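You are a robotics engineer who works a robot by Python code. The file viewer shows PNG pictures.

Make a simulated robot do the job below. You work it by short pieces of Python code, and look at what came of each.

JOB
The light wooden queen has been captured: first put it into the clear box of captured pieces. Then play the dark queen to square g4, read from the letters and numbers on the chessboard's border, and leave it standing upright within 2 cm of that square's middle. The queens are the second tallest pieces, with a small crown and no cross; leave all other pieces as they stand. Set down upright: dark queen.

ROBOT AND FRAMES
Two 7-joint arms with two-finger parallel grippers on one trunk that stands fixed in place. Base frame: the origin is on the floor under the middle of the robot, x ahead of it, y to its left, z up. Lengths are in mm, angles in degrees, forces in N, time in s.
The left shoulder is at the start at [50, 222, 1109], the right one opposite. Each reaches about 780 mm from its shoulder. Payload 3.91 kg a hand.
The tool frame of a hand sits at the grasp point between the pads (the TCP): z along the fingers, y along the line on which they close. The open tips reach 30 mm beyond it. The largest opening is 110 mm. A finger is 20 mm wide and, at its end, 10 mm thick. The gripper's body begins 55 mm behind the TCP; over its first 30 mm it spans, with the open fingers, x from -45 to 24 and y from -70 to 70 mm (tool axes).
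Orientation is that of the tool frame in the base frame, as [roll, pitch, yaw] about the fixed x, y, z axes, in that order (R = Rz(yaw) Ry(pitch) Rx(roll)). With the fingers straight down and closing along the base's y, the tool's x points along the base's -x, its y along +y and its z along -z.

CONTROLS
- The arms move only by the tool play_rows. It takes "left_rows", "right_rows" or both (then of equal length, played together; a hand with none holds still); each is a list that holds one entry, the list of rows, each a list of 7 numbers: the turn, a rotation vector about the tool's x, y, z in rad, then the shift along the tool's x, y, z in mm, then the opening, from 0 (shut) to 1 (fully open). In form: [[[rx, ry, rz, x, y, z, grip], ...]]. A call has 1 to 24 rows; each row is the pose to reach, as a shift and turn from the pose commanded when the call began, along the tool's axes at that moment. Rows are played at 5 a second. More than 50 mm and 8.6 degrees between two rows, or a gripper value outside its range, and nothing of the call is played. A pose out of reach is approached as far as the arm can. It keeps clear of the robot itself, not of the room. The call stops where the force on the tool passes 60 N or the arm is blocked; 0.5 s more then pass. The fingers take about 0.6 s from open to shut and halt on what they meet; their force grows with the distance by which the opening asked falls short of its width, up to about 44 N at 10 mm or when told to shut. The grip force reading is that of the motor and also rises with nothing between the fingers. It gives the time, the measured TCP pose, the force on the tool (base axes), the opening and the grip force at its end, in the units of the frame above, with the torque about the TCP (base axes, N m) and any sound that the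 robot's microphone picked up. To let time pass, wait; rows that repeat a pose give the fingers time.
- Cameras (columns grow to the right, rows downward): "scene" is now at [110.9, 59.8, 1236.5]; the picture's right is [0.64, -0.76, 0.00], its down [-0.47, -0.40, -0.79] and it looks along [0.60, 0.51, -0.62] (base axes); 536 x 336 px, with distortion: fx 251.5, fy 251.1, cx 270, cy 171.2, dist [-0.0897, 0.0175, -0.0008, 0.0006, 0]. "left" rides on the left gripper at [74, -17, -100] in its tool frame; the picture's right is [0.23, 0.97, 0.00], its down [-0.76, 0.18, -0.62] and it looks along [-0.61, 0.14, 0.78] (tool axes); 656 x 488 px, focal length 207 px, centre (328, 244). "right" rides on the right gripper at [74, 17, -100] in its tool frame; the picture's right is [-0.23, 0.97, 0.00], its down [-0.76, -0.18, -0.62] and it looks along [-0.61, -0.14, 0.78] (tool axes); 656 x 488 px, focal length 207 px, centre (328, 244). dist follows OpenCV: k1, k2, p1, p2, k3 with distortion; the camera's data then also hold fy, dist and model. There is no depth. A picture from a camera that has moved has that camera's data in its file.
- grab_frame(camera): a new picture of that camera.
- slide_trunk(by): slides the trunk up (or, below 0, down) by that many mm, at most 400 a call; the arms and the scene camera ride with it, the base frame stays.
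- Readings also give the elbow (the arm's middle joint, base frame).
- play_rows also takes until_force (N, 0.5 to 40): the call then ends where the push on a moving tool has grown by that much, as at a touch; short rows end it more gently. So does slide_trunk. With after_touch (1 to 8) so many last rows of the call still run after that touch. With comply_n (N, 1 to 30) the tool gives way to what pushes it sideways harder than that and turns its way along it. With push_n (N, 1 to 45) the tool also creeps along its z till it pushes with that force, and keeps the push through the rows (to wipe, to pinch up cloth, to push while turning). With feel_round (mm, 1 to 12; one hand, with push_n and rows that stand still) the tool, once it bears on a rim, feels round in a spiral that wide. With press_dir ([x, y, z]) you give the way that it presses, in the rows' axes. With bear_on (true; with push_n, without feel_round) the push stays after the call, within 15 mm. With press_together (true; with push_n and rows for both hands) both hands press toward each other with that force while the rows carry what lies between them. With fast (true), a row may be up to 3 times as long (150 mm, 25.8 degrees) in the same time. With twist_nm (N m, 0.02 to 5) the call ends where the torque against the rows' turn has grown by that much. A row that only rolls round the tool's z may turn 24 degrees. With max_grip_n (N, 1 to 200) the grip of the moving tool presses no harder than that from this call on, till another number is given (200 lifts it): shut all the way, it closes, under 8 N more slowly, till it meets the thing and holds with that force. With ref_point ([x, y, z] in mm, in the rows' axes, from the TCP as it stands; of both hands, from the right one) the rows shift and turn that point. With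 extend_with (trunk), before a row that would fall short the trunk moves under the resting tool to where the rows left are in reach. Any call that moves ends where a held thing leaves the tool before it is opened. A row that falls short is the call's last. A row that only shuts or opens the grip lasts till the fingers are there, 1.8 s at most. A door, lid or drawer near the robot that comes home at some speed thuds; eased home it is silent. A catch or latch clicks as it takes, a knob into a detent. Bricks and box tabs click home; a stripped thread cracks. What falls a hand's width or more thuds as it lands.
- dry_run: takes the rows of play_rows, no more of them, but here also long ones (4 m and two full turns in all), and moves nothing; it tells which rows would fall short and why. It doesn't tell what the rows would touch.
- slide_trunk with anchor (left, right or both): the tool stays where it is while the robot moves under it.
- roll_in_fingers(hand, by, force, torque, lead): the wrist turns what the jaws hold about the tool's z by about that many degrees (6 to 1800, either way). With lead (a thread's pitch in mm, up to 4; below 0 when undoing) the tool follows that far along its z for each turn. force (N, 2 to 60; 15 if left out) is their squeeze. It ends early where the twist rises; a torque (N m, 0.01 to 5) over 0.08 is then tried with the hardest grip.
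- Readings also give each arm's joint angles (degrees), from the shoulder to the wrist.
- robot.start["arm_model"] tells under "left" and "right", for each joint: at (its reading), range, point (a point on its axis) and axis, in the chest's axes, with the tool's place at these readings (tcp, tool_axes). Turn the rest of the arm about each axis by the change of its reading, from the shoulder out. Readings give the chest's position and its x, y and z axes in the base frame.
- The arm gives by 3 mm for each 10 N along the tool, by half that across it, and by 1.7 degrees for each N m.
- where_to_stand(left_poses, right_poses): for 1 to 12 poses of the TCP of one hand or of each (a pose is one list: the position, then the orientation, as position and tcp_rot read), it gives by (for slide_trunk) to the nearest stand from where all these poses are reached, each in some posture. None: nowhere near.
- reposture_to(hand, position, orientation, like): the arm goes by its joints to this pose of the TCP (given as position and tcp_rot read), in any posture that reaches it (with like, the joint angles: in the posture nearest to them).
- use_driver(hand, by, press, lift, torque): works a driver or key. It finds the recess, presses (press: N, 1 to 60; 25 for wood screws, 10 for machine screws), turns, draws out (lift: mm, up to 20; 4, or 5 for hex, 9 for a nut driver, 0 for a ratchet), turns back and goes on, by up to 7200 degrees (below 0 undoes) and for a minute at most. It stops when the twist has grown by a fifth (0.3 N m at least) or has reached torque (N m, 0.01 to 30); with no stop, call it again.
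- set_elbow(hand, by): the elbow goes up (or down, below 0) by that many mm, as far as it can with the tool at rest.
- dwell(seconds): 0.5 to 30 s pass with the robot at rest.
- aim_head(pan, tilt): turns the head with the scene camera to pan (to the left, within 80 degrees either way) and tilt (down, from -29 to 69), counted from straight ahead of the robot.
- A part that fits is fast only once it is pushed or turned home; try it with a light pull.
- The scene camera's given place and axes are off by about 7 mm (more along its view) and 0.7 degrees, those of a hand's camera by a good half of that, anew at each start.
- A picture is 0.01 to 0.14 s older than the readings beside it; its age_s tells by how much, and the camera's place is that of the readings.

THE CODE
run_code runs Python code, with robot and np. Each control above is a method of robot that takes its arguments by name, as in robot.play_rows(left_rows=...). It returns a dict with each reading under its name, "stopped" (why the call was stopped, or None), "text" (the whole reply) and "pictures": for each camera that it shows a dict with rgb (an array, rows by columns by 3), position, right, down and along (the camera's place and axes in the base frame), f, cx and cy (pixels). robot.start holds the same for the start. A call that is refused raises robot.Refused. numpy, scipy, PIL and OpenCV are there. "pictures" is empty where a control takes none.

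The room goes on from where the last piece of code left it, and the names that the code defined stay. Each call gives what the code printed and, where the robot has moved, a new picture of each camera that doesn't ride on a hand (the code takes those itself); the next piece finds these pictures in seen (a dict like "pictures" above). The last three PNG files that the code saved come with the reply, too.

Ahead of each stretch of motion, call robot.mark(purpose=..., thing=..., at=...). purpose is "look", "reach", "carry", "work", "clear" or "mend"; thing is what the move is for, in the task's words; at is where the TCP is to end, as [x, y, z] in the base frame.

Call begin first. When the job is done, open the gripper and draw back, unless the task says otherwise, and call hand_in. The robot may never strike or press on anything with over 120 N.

Request:
begin()

```text
The code runs in /workdir/runs/start0.
t: 0.0
left_position: [273.7, 357.8, 1115.9]
left_tcp_rot: [180.0, 0.0, -180.0]
left_force: [0.6, -0.4, 0.2]
left_ft_torque: [0.01, -0.06, 0.01]
left_grip_width: 110.1
left_gripper_force: 0.0
left_joint angles: [19.5, 116.8, 7.8, 120.2, 126.8, -99.9, 30.7]
left_elbow: [21.1, 486.2, 1241.1]
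right_position: [340.7, 30.4, 1209.7]
right_tcp_rot: [179.9, 0.0, -179.9]
right_force: [-0.2, -0.4, -0.7]
right_ft_torque: [0.0, -0.02, 0.0]
right_grip_width: 110.0
right_gripper_force: 0.1
right_joint angles: [121.0, 3.9, -70.3, 77.3, -61.6, 115.2, -94.5]
right_elbow: [301.6, -223.9, 1267.8]
trunk travel left (down, up): [-351.0, 132.0]
chest position: [-0.9, -0.1, 1108.9]
chest axes: [[1.0, 0.0004, 0.0], [-0.0004, 1.0, 0.0], [0.0, 0.0, 1.0]]
head pan, tilt: [40.1, 38.0]
at 0 s; pictures: scene
```

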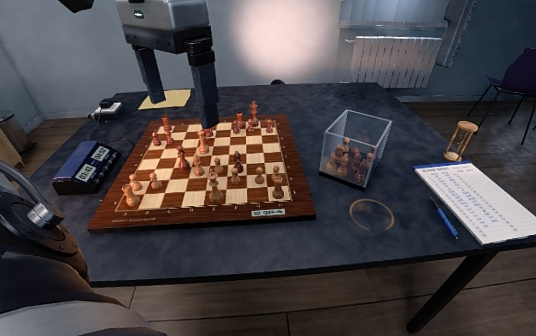

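```python
from PIL import Image
import cv2
print(robot.start.keys())
P={}
for c in ['scene','left','right']:
    r=robot.grab_frame(camera=c)
    p=r['pictures'][c]; P[c]=p
    print(c,{k:v for k,v in p.items() if k!='rgb'})
    im=Image.fromarray(p['rgb']); s=3 if c=='scene' else 2
    im.resize((im.width*s,im.height*s),Image.LANCZOS).save(c+'0.png')
print(robot.start['arm_model'])
```

```text
dict_keys(['stopped', 'text', 't', 'left_position', 'left_tcp_rot', 'left_force', 'left_ft_torque', 'left_grip_width', 'left_gripper_force', 'left_joint angles', 'left_elbow', 'right_position', 'right_tcp_rot', 'right_force', 'right_ft_torque', 'right_grip_width', 'right_gripper_force', 'right_joint angles', 'right_elbow', 'trunk travel left (down, up)', 'chest position', 'chest axes', 'head pan, tilt', 'pictures', 'arm_model'])
scene {'position': array([ 110.9,   59.8, 1236.5]), 'right': array([ 0.6442, -0.7648,  0.    ]), 'down': array([-0.4709, -0.3967, -0.7879]), 'along': array([ 0.6026,  0.5076, -0.6157]), 'f': 251.5, 'cx': 270.0, 'cy': 171.2, 'fy': 251.1, 'dist': array([-0.0897,  0.0175, -0.0008,  0.0006,  0.    ]), 'model': 'radial', 'age_s': 0.05}
left {'position': array([ 200.1,  339.1, 1214.6]), 'right': array([-0.2277,  0.9737, -0.001 ]), 'down': array([0.7609, 0.1786, 0.6238]), 'along': array([ 0.6076,  0.1413, -0.7815]), 'f': 206.6, 'cx': 328.0, 'cy': 244.0, 'age_s': 0.025}
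right {'position': array([ 266.3,   48.1, 1310. ]), 'right': array([ 0.227 ,  0.9739, -0.    ]), 'down': array([ 0.7616, -0.1775,  0.6233]), 'along': array([ 0.607 , -0.1415, -0.782 ]), 'f': 206.6, 'cx': 328.0, 'cy': 244.0, 'age_s': 0.021}
{'left': {'at': [19.55, 116.78, 7.79, 120.19, 126.82, -99.86, 30.66], 'range': [[-66.0, 170.0], [-23.0, 147.0], [-147.0, 147.0], [2.0, 144.0], [-164.0, 164.0], [-115.0, 115.0], [-172.0, 172.0]], 'point': [[50.0, 157.8, 0.0], [50.0, 222.2, 0.0], [36.5, 301.9, 37.9], [23.0, 486.7, 135.3], [107.5, 455.3, 162.9], [273.5, 357.0, 196.5], [273.6, 357.0, 141.5]], 'axis': [[0.0, -1.0, 0.0], [0.9424, 0.0, 0.3346], [0.1508, -0.8927, -0.4247], [0.4237, 0.4465, -0.7881], [-0.8478, 0.5018, -0.1715], [-0.5092, -0.8607, -0.0008], [-0.0007, -0.0005, 1.0]], 'slides': [False, False, False, False, False, False, False], 'tcp': [273.7, 357.1, 6.5], 'tool_axes': [[-1.0, -0.0009, -0.0007], [-0.0009, 1.0, 0.0005], [0.0007, 0.0005, -1.0]]}, 'right': {'at': [120.99, 3.87, -70.32, 77.35, -61.59, 115.16, -94.53], 'range': [[-66.0, 170.0], [-23.0, 147.0], [-147.0, 147.0], [2.0, 144.0], [-164.0, 164.0], [-115.0, 115.0], [-172.0, 172.0]], 'point': [[50.0, -157.8, 0.0], [50.0, -222.2, 0.0], [126.4, -228.3, 45.9], [302.2, -223.5, 159.3], [326.0, -145.8, 207.2], [339.9, 30.8, 290.6], [339.9, 30.8, 235.6]], 'axis': [[0.0, -1.0, 0.0], [0.5148, 0.0, -0.8573], [0.8553, -0.0674, 0.5137], [-0.5042, -0.336, 0.7955], [0.0713, 0.9019, 0.4261], [-0.9969, 0.079, -0.0004], [0.0004, 0.0009, -1.0]], 'slides': [False, False, False, False, False, False, False], 'tcp': [340.0, 31.0, 100.6], 'tool_axes': [[-1.0, 0.0001, -0.0004], [0.0001, 1.0, 0.0009], [0.0004, 0.0009, -1.0]]}}
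at 0 s; pictures: scene0.png, left0.png, right0.png
```

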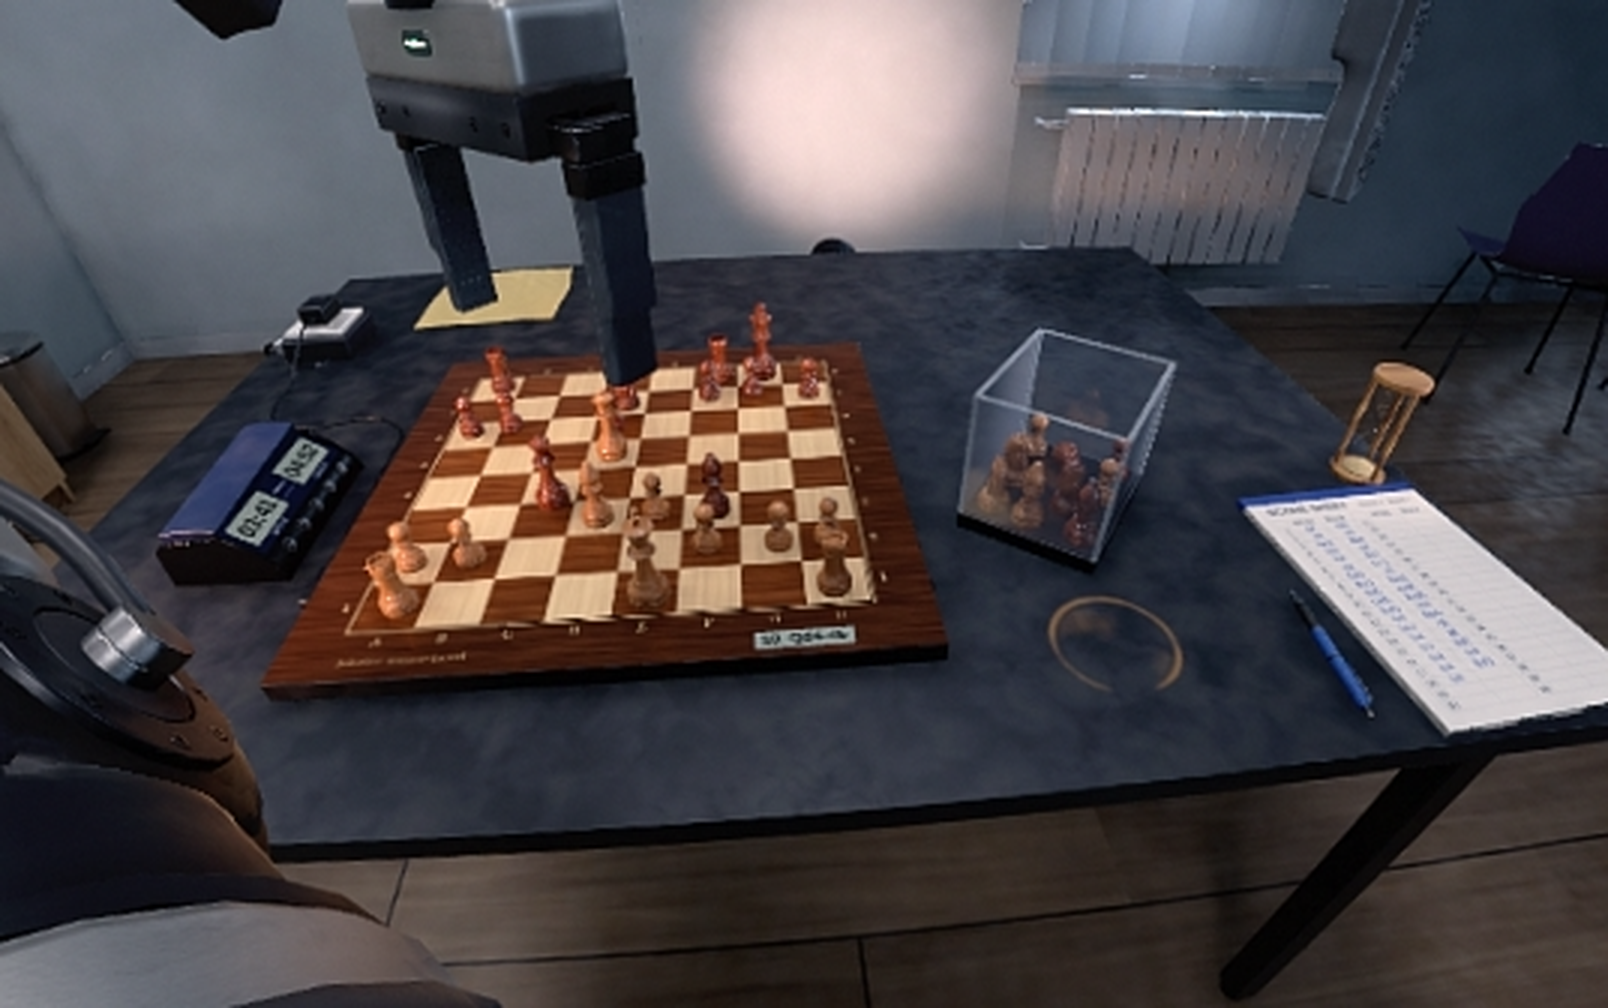

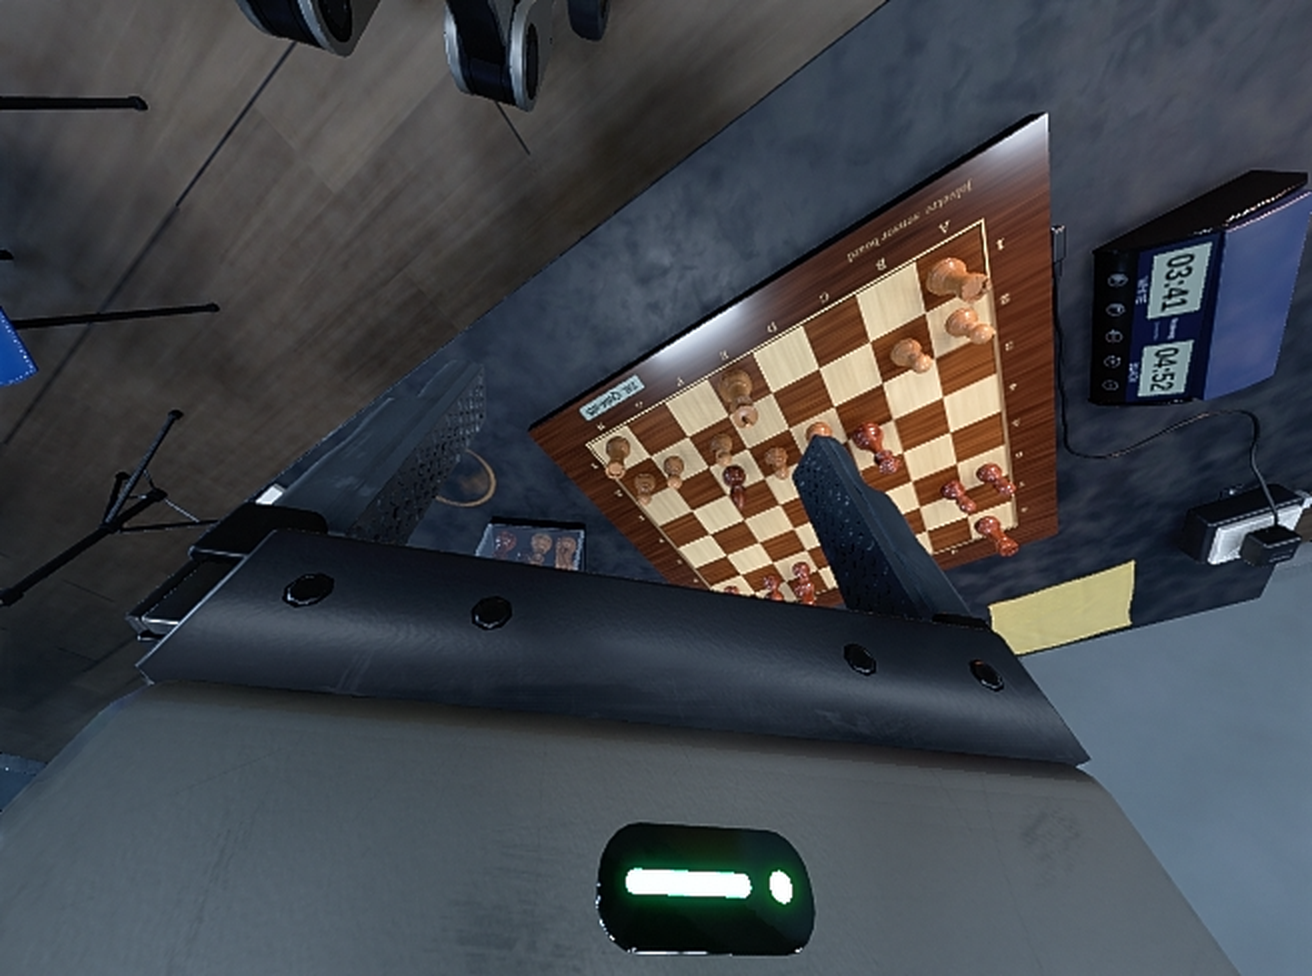

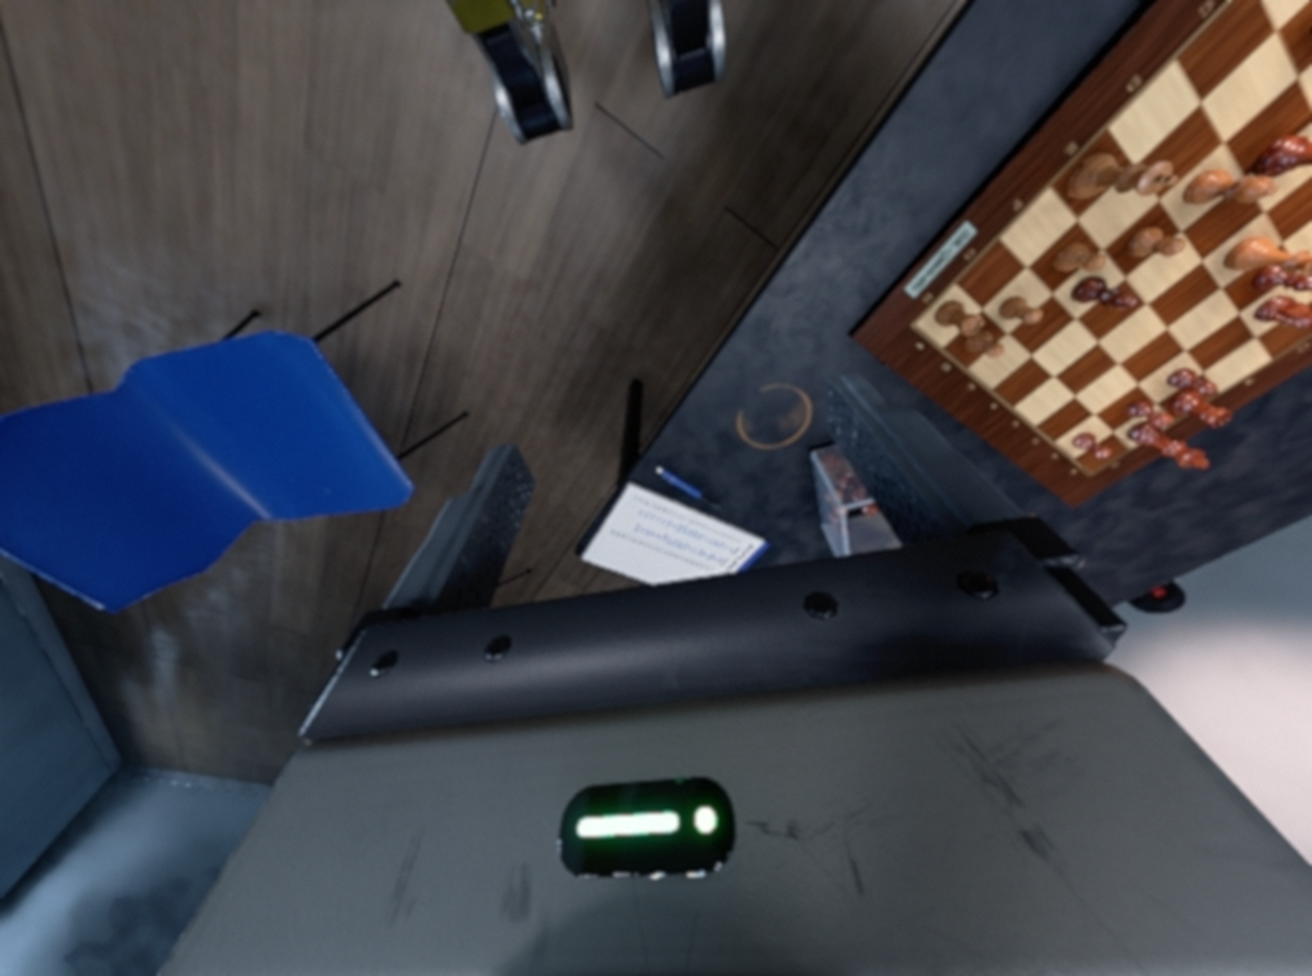

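```python
def avg(c,n=5):
    a=[robot.grab_frame(camera=c)['pictures'][c] for _ in range(n)]
    p=dict(a[-1]); p['rgb']=np.mean([x['rgb'].astype(float) for x in a],0).round().astype(np.uint8); return p
for c in P: P[c]=avg(c)
from PIL import ImageDraw
def crop(p,box,s,name,pts=None,gamma=0.8,grid=10):
    x0,y0,x1,y1=box
    a=(255*(p['rgb']/255.)**gamma).astype(np.uint8)
    im=Image.fromarray(a).crop(box).resize(((x1-x0)*s,(y1-y0)*s),Image.BICUBIC)
    d=ImageDraw.Draw(im)
    for x in range((x0//grid+1)*grid,x1,grid):
        X=(x-x0+.5)*s; d.line([X,0,X,8],fill='yellow'); d.text((X-8,9),str(x),fill='yellow')
    for y in range((y0//grid+1)*grid,y1,grid):
        Y=(y-y0+.5)*s; d.line([0,Y,8,Y],fill='yellow'); d.text((10,Y-5),str(y),fill='yellow')
    if pts is not None:
        for u,v in pts:
            X=(u-x0+.5)*s;Y=(v-y0+.5)*s
            d.ellipse([X-2,Y-2,X+2,Y+2],fill='lime')
    im.save(name)
crop(P['scene'],(100,90,310,230),7,'a.png')
crop(P['left'],(270,90,530,310),6,'b.png')
crop(P['right'],(430,0,656,260),5,'c.png')
```

```text
at 0 s; pictures: a.png, b.png, c.png
```

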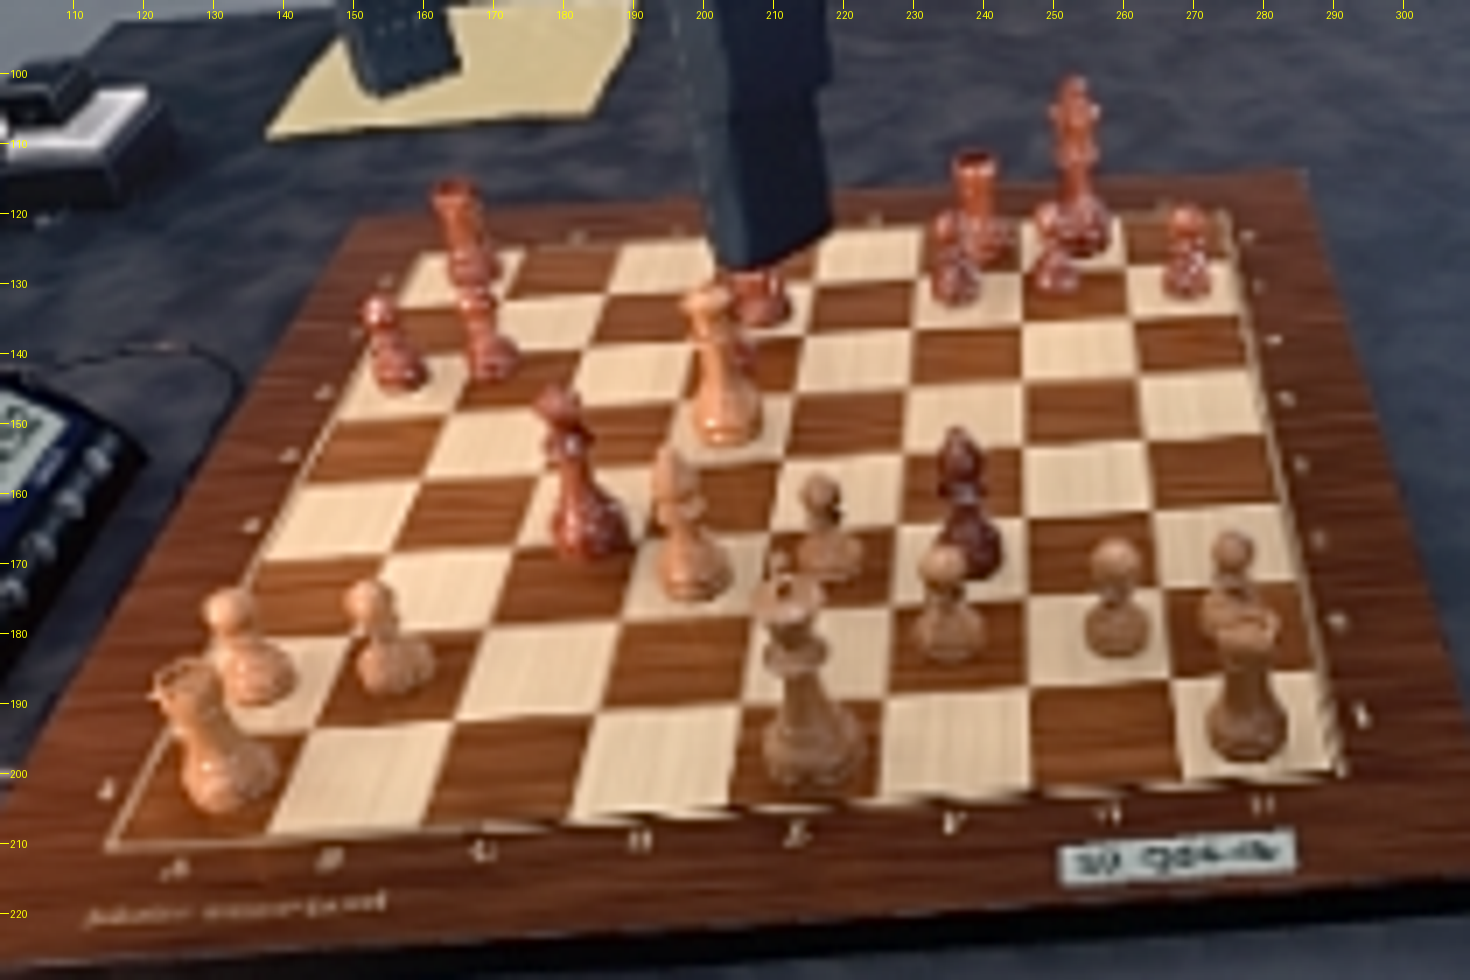

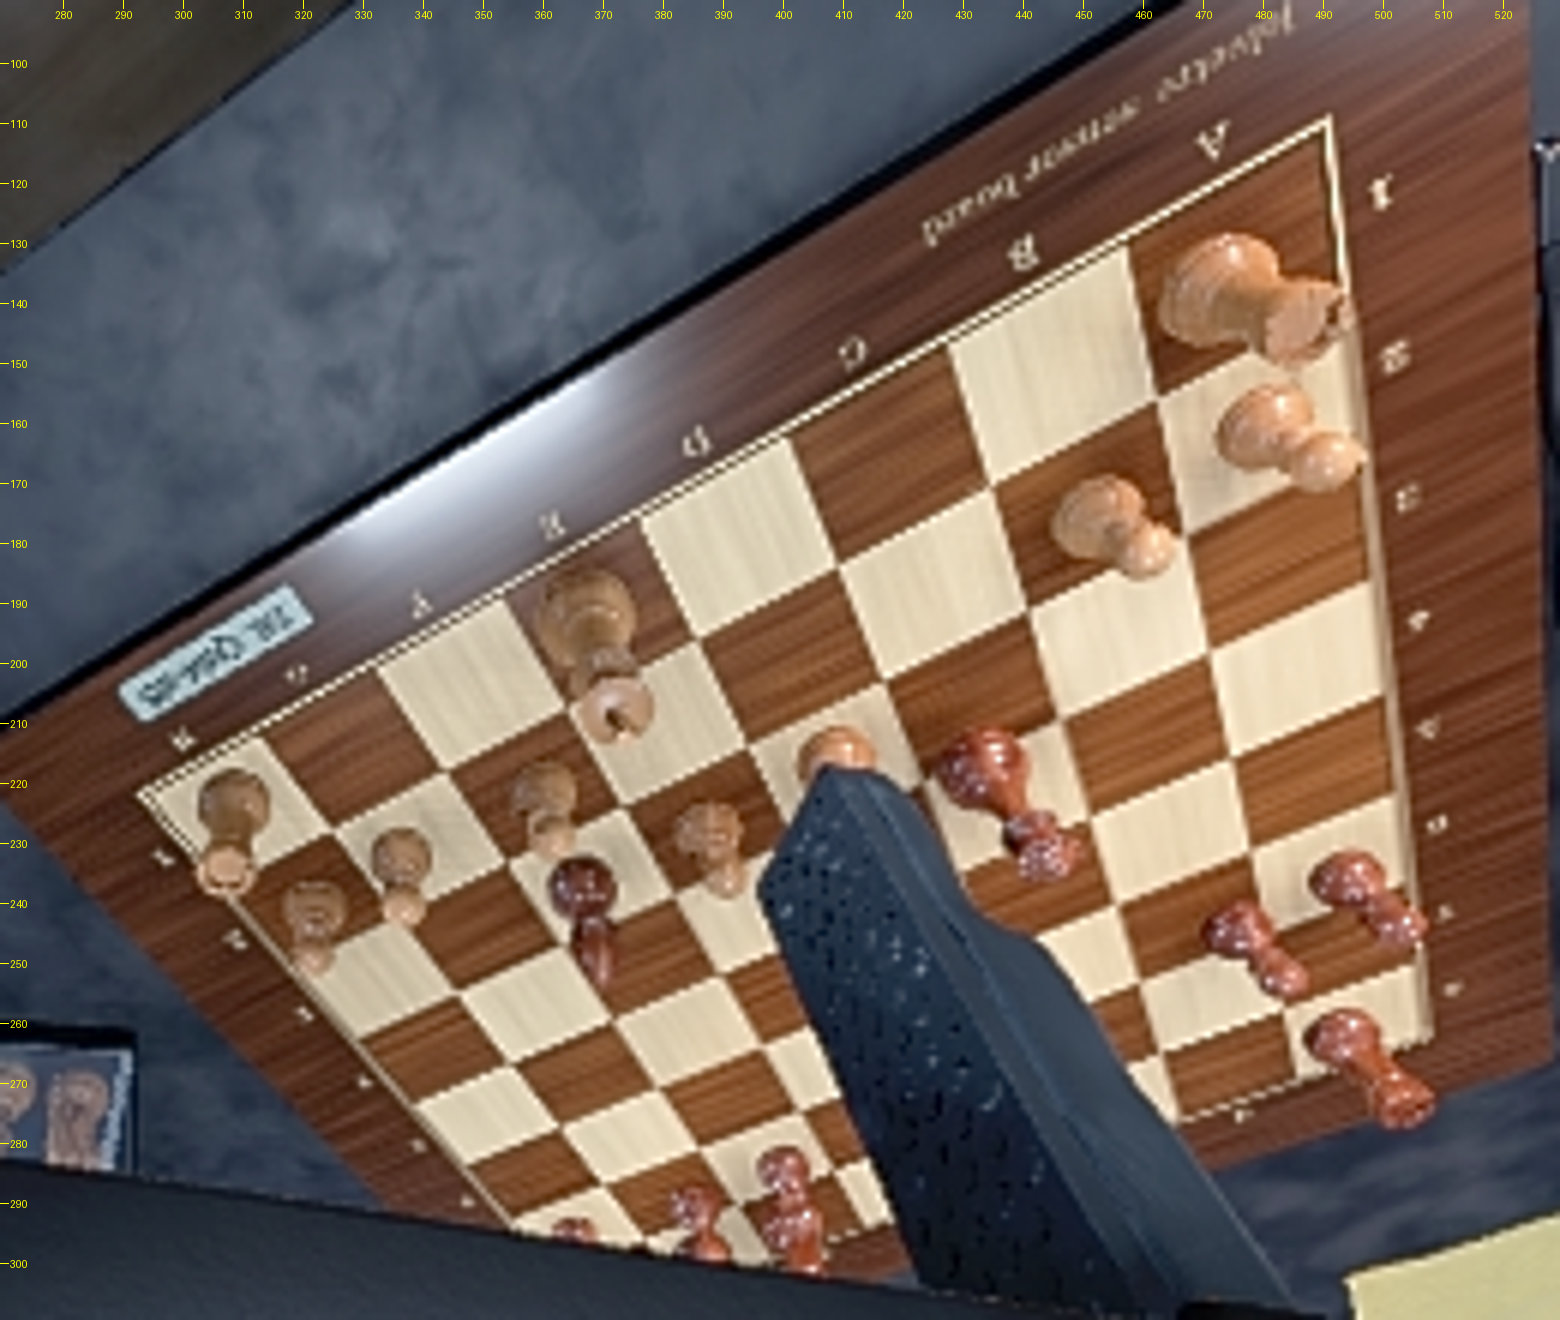

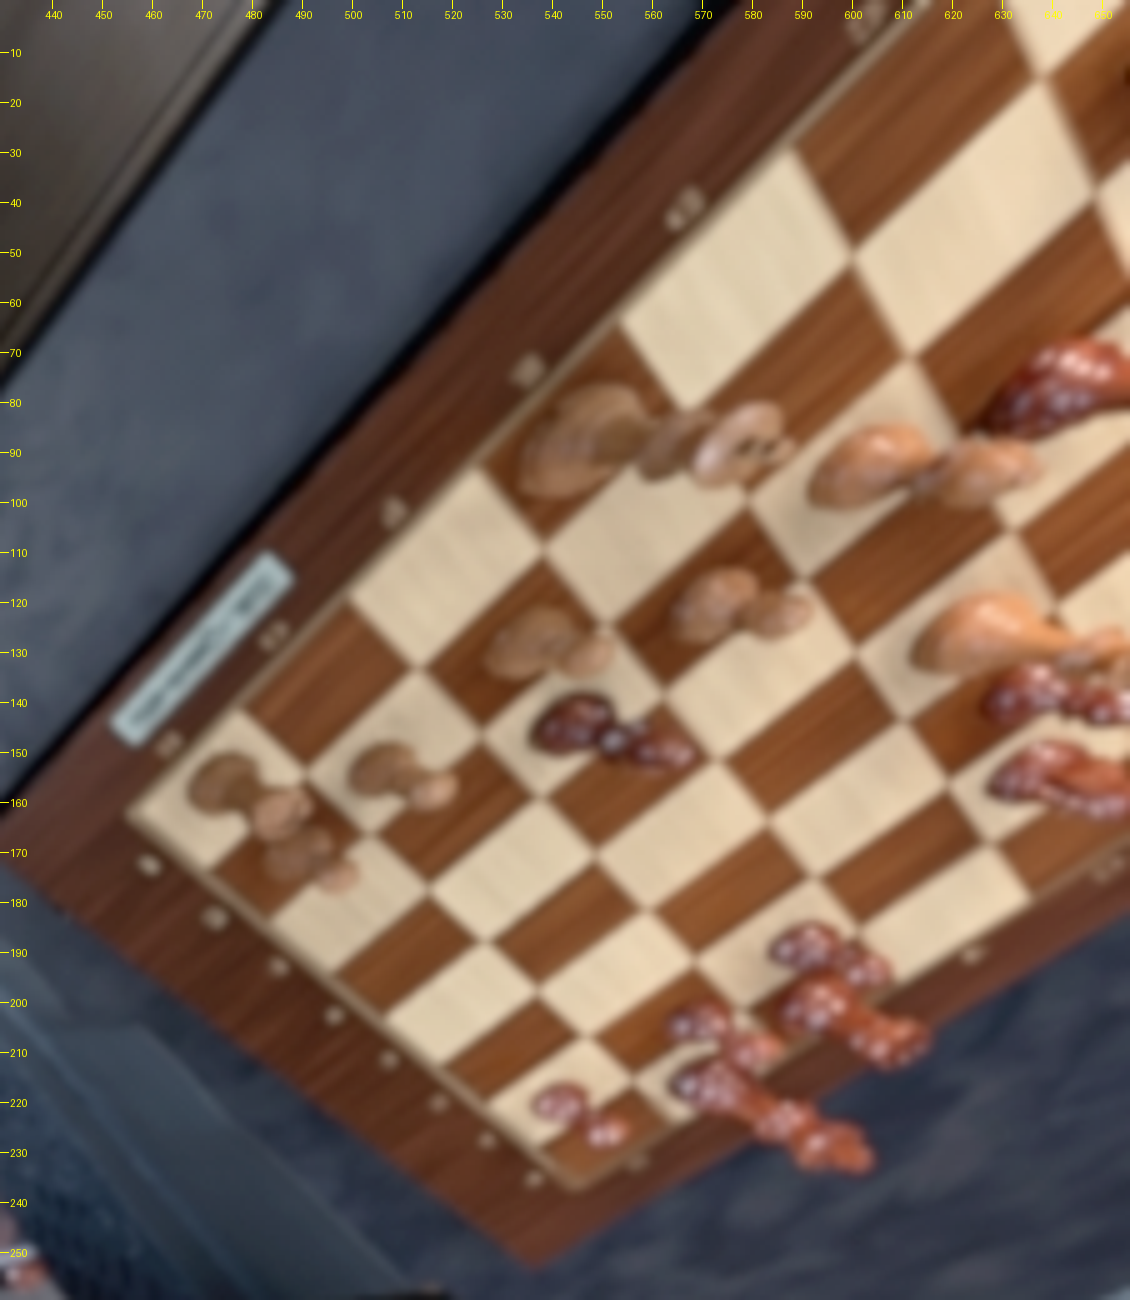

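```python
from scipy.spatial.transform import Rotation as Rot
from scipy.optimize import least_squares
def camR(p): 
    M=np.array([p['right'],p['down'],p['along']]).T
    u,s,vt=np.linalg.svd(M); return u@vt
def corr(p,d):
    q=dict(p); R=camR(p); q['position']=p['position']+R@d[:3]
    R=R@Rot.from_rotvec(np.radians(d[3:])).as_matrix(); q['right'],q['down'],q['along']=R.T; return q
def Kd(p): return np.array([[p['f'],0,p['cx']],[0,p.get('fy',p['f']),p['cy']],[0,0,1.]]), np.array(p.get('dist',np.zeros(5)),float)
def proj(p,X):
    X=np.atleast_2d(np.array(X,float)); Xc=(X-p['position'])@camR(p); K,D=Kd(p)
    return cv2.projectPoints(Xc.reshape(-1,1,3),np.zeros(3),np.zeros(3),K,D)[0].reshape(-1,2)
def ray(p,uv):
    K,D=Kd(p); n=cv2.undistortPoints(np.array(uv,float).reshape(-1,1,2),K,D).reshape(-1,2)
    v=np.c_[n,np.ones(len(n))]@camR(p).T; return v/np.linalg.norm(v,axis=1)[:,None]
def onz(p,uv,z):
    v=ray(p,uv); return p['position']+v*((z-p['position'][2])/v[:,2])[:,None]
def tri(obs):
    A=np.zeros((3,3));b=np.zeros(3)
    for p,uv in obs:
        v=ray(p,uv)[0];M=np.eye(3)-np.outer(v,v);A+=M;b+=M@p['position']
    X=np.linalg.solve(A,b); return X,[ (proj(p,X)[0]-np.array(uv)).round(1) for p,uv in obs]
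def un(XY,o,s): return np.array(XY,float)/s-.5+np.array(o)
man={'left':({(1,1):(1160,399),(2,1):(992,487),(3,1):(838,566),(4,1):(697,639),(6,1):(446,772),(7,1):(334,828),(2,2):(1028,611),(3,2):(886,682),(4,2):(750,747),(5,2):(625,805),(1,3):(1209,653),(2,3):(1059,720),(1,4):(1231,759),(2,4):(1088,818),(7,3):(458,993),(6,4):(612,1020),(7,4):(513,1063),(7,5):(561,1126),(6,5):(659,1087),(2,5):(1116,905),(2,6):(1139,983),(5,4):(721,973),(1,5):(1251,852)},(270,90),6),
'scene':({(1,1):(314,728),(2,1):(455,720),(3,1):(597,713),(6,1):(1028,689),(7,1):(1171,681),(2,2):(486,628),(3,2):(621,622),(6,2):(1026,600),(6,3):(1025,520),(7,3):(1153,513),(1,4):(422,481),(6,4):(1024,448),(7,4):(1145,441),(5,5):(908,387),(6,5):(1023,382),(7,5):(1137,377),(1,3):(389,553),(5,4):(903,454),(1,5):(451,414),(6,6):(1022,322),(7,6):(1131,316)},(100,90),7),
'right':({(3,1):(853,257),(2,1):(1042,76),(5,1):(545,550),(6,1):(418,668),(3,2):(912,355),(6,2):(483,737),(5,3):(664,696),(6,3):(541,797),(6,4):(595,856),(7,4):(486,941),(5,5):(768,821),(6,6):(693,960),(4,4):(856,652),(4,5):(903,719),(7,5):(537,990),(7,3):(429,887),(6,5):(646,910)},(430,0),5)}
obs={}
for c,(m,o,s) in man.items():
    ij=np.array(list(m.keys()),float); uv=un(list(m.values()),o,s)
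    g=cv2.cvtColor(P[c]['rgb'],cv2.COLOR_RGB2GRAY)
    uv2=cv2.cornerSubPix(g,uv.astype(np.float32).reshape(-1,1,2).copy(),(3,3),(-1,-1),(3,40,.001)).reshape(-1,2)
    print(c,np.abs(uv2-uv).max(), (uv2-uv).mean(0))
    obs[c]=(ij,uv2.astype(float))
def bpt(B,ij,h=0):
    ij=np.atleast_2d(np.array(ij,float))-4; a=np.radians(B[3])
    e1=np.array([np.cos(a),np.sin(a),0]);e2=np.array([-np.sin(a),np.cos(a),0])
    return B[:3]+B[4]*(ij[:,:1]*e1+ij[:,1:2]*e2)+np.array([0,0,h])
cams=['scene','left','right']
def res(x):
    r=[]
    for k,c in enumerate(cams):
        d=x[5+6*k:11+6*k]
        r+=list(((proj(corr(P[c],d),bpt(x[:5],obs[c][0]))-obs[c][1])/.25).ravel())
        sp,sa=(4,.4) if c=='scene' else (2.3,.25)
        r+=list(d[:3]/sp)+list(d[3:]/sa)
    return np.array(r)
f=least_squares(res,np.r_[420,520,850,-45,50,np.zeros(18)])
np.set_printoptions(suppress=True,precision=2,linewidth=150)
print(f.x[:5],f.x[5:].reshape(3,6),np.sqrt(np.mean(f.fun**2)))
print(np.sqrt(np.diag(np.linalg.inv(f.jac.T@f.jac)))[:5])
B=f.x[:5].copy(); D={c:f.x[5+6*k:11+6*k].copy() for k,c in enumerate(cams)}
C={c:corr(P[c],D[c]) for c in cams}
print('d5',bpt(B,(3.5,4.5)),'c4',bpt(B,(2.5,3.5)),'g4',bpt(B,(6.5,3.5)))
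crop(P['scene'],(305,95,405,200),10,'a.png')
crop(P['scene'],(165,120,235,185),16,'b.png',grid=5)
crop(P['right'],(390,200,470,290),10,'c.png')
```

```text
left 0.4889933268229356 [-0.13900447  0.04022526]
scene 0.5310494559151664 [-0.01490151 -0.03604904]
right 0.5466552734374943 [-0.06970143  0.124847  ]
[488.38 628.72 784.2  -44.88  54.14] [[-3.24 -1.45 10.63 -0.39 -0.34  0.17]
 [-0.24  0.41  1.58 -0.22  0.15  0.15]
 [-3.46 -0.04 -3.56  0.21  0.09 -0.11]] 0.5706499097495393
[3.47 5.01 5.15 0.16 0.56]
d5 [[488.3  667.01 784.2 ]] c4 [[411.73 666.85 784.2 ]] g4 [[565.19 514.03 784.2 ]]
at 0 s; pictures: a.png, b.png, c.png
```

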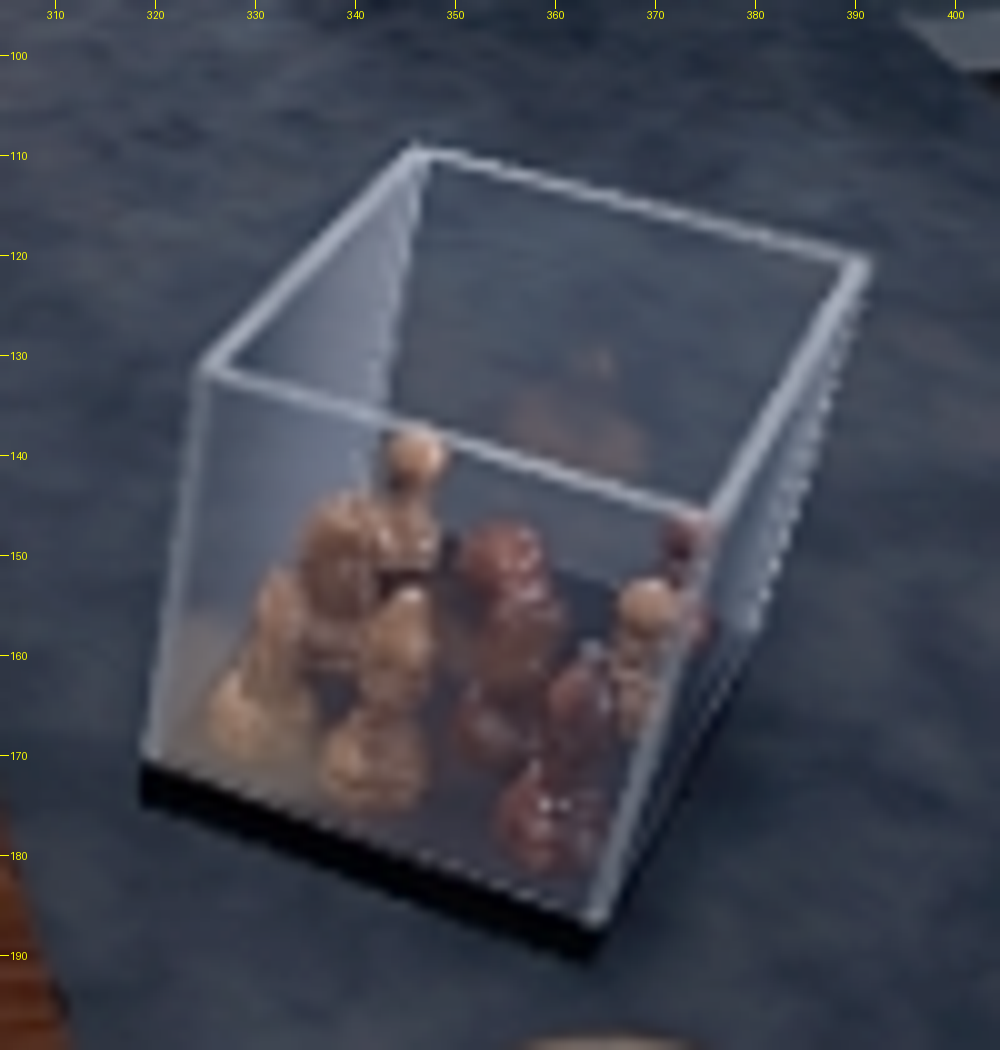

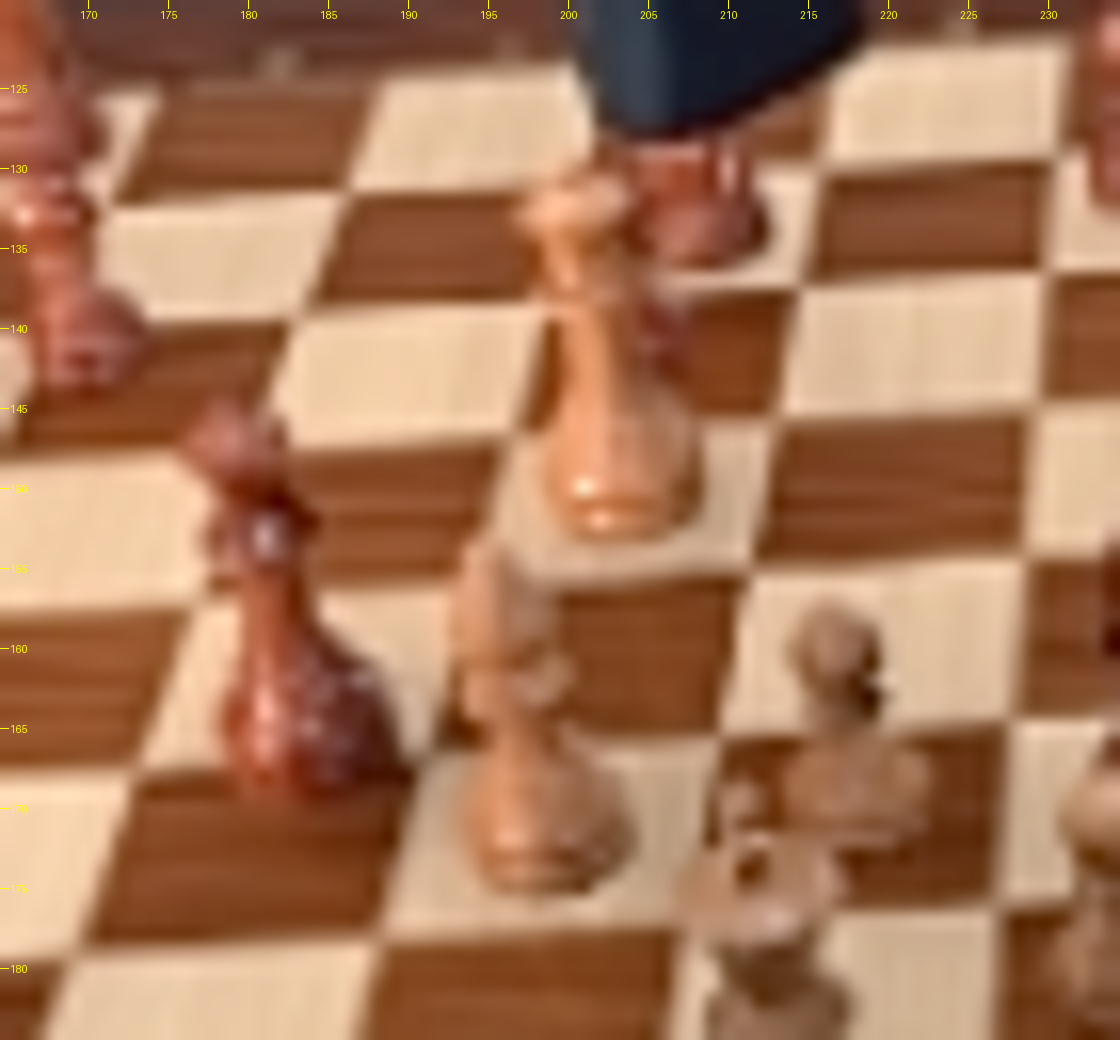

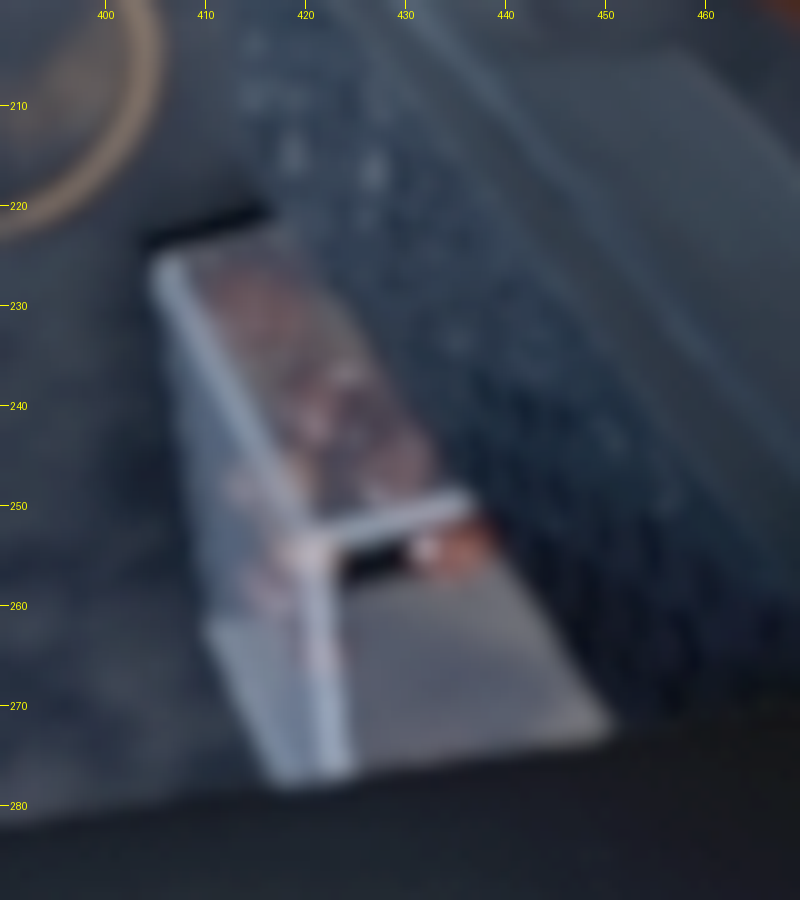

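```python
S=C['scene'];L=C['left'];Rr=C['right']
def tob(X,B_=None):
    B_=B if B_ is None else B_
    a=np.radians(B_[3]); d=np.atleast_2d(X)-B_[:3]
    return np.c_[d@[np.cos(a),np.sin(a),0],d@[-np.sin(a),np.cos(a),0]]/B_[4]+4
# box corners
bs=lambda xy: un(xy,(305,95),10)
print('near right bottom',tri([(S,bs((597,965))),(Rr,un((143,242),(390,200),10))]))
print('near right top',tri([(S,bs((712,520))),(Rr,un((312,548),(390,200),10))]))
print('near left bottom',tri([(S,bs((138,803))),(L,un((138,1032),(270,90),6))]))
for z in (760,768): print(onz(S,bs([(138,803),(597,965),(755,660)]),z))
for z in (900,910,920): print(onz(S,bs([(208,368),(712,520),(862,263),(417,152)]),z))
qs=lambda xy: un(xy,(165,120),16)
print('dark queen top',tri([(S,qs((230,410))),(L,un((1050,865),(270,90),6))]))
print('king top',tri([(S,qs((738,785))),(L,un((622,730),(270,90),6)),(Rr,un((790,445),(430,0),5))]))
print('bishop top',tri([(S,qs((483,543))),(Rr,un((1040,465),(430,0),5))]))
print('dq base',onz(S,qs((314,735)),B[2]+5),onz(L,un((980,765),(270,90),6),B[2]+5))
print('lq base',onz(S,qs((622,485)),B[2]+5),onz(Rr,un((975,635),(430,0),5),B[2]+5))
crop(P['left'],(230,250,310,295),14,'a.png')
```

```text
near right bottom (array([656.82, 195.91, 768.99]), [array([-0.3, -0.2]), array([-0.3,  0. ])])
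near right top (array([666.19, 201.96, 904.56]), [array([0., 0.]), array([0., 0.])])
near left bottom (array([647.74, 334.2 , 758.9 ]), [array([ 0., -0.]), array([ 0., -0.])])
[[646.29 333.55 760.  ]
 [667.06 197.51 760.  ]
 [837.52 217.9  760.  ]]
[[637.28 329.04 768.  ]
 [657.7  195.32 768.  ]
 [825.26 215.35 768.  ]]
[[658.56 337.51 900.  ]
 [673.9  203.87 900.  ]
 [838.56 222.96 900.  ]
 [820.63 357.21 900.  ]]
[[642.17 329.38 910.  ]
 [657.05 199.77 910.  ]
 [816.73 218.28 910.  ]
 [799.35 348.49 910.  ]]
[[625.78 321.25 920.  ]
 [640.2  195.68 920.  ]
 [794.91 213.61 920.  ]
 [778.06 339.76 920.  ]]
dark queen top (array([392.47, 632.77, 866.79]), [array([-0.2,  0.1]), array([-0.2,  0.3])])
king top (array([369.58, 463.84, 882.3 ]), [array([-0.3,  0.4]), array([-0.3,  1.1]), array([ 0.1, -0.6])])
bishop top (array([402.7 , 575.81, 859.11]), [array([-0., -0.]), array([-0.1,  0. ])])
dq base [[397.9  643.44 789.2 ]] [[396.69 643.15 789.2 ]]
lq base [[487.17 666.12 789.2 ]] [[490.02 671.19 789.2 ]]
at 0 s; pictures: a.png
```

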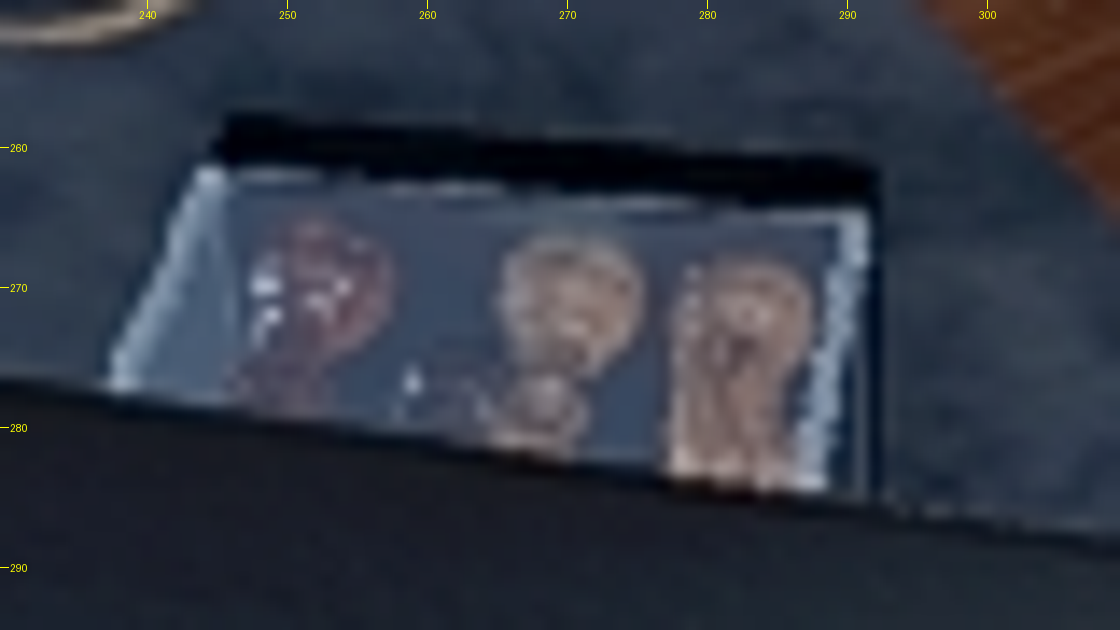

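```python
names=['lN','lB','dB','d?','lN2','lP','d??','lP2','dP']
px=[(258,718),(372,768),(552,822),(500,725),(315,650),(403,535),(490,660),(635,695),(678,620)]
for n,X in zip(names,onz(S,bs(px),783)): print(n,X)
print(onz(S,bs([(148,757),(597,920),(755,630),(375,520)]),778))
AM=robot.start['arm_model']['left']
def fk(q,chest=np.array([-0.9,-0.1,1108.9])):
    R=np.eye(3);t=np.zeros(3);pts=[]
    for i in range(7):
        a=np.array(AM['axis'][i]);p=np.array(AM['point'][i])
        pts.append(R@p+t+chest)
        Ri=Rot.from_rotvec(a/np.linalg.norm(a)*np.radians(q[i]-AM['at'][i])).as_matrix()
        t=t+R@(p-Ri@p);R=R@Ri
    return R@np.array(AM['tcp'])+t+chest,R@np.array(AM['tool_axes']).T,np.array(pts)
def ori(az,tilt,roll=0):
    R0=np.diag([-1.,1,-1])
    return Rot.from_euler('z',az,degrees=True).as_matrix()@Rot.from_euler('y',-tilt,degrees=True).as_matrix()@R0@Rot.from_euler('z',roll,degrees=True).as_matrix()
def rpy(R): return Rot.from_matrix(R).as_euler('xyz',degrees=True)
print(ori(0,40))
for pos in ([700,275,890],[738,278,890],[770,282,900]):
  for t in (25,30,35,40,45,50,55,60):
    r=robot.where_to_stand(left_poses=[list(pos)+list(map(float,rpy(ori(6,t))))])
    print(pos,t,r['text'][:200].replace('\n',' | '))
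P['scene']=avg('scene',16)
a=P['scene']['rgb'][128:195,315:385].astype(float)
a=cv2.resize(a,None,fx=16,fy=16,interpolation=cv2.INTER_LANCZOS4)
a=np.clip((a-25)*1.9,0,255).astype(np.uint8);Image.fromarray(a).save('a.png')
```

```text
lN [677.26 314.34 783.  ]
lB [677.44 276.99 783.  ]
dB [688.06 225.98 783.  ]
d? [720.43 257.31 783.  ]
lN2 [718.93 318.08 783.  ]
lP [795.3  327.17 783.  ]
d?? [748.94 274.15 783.  ]
lP2 [760.75 232.19 783.  ]
dP [807.41 237.68 783.  ]
[[646.18 332.45 778.  ]
 [663.04 200.13 778.  ]
 [825.88 218.29 778.  ]
 [805.15 341.52 778.  ]]
[[-0.77  0.    0.64]
 [ 0.    1.    0.  ]
 [-0.64  0.   -0.77]]
[700, 275, 890] 25 by: None
[700, 275, 890] 30 by: None
[700, 275, 890] 35 by: 0.0
[700, 275, 890] 40 by: 0.0
[700, 275, 890] 45 by: -100.0
[700, 275, 890] 50 by: -100.0
[700, 275, 890] 55 by: -100.0
[700, 275, 890] 60 by: -100.0
[738, 278, 890] 25 by: None
[738, 278, 890] 30 by: None
[738, 278, 890] 35 by: None
[738, 278, 890] 40 by: None
[738, 278, 890] 45 by: -100.0
[738, 278, 890] 50 by: -100.0
[738, 278, 890] 55 by: -100.0
[738, 278, 890] 60 by: -100.0
[770, 282, 900] 25 by: None
[770, 282, 900] 30 by: None
[770, 282, 900] 35 by: None
[770, 282, 900] 40 by: None
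[770, 282, 900] 45 by: None
[770, 282, 900] 50 by: None
[770, 282, 900] 55 by: None
[770, 282, 900] 60 by: None
at 0 s; pictures: scene, a.png
```

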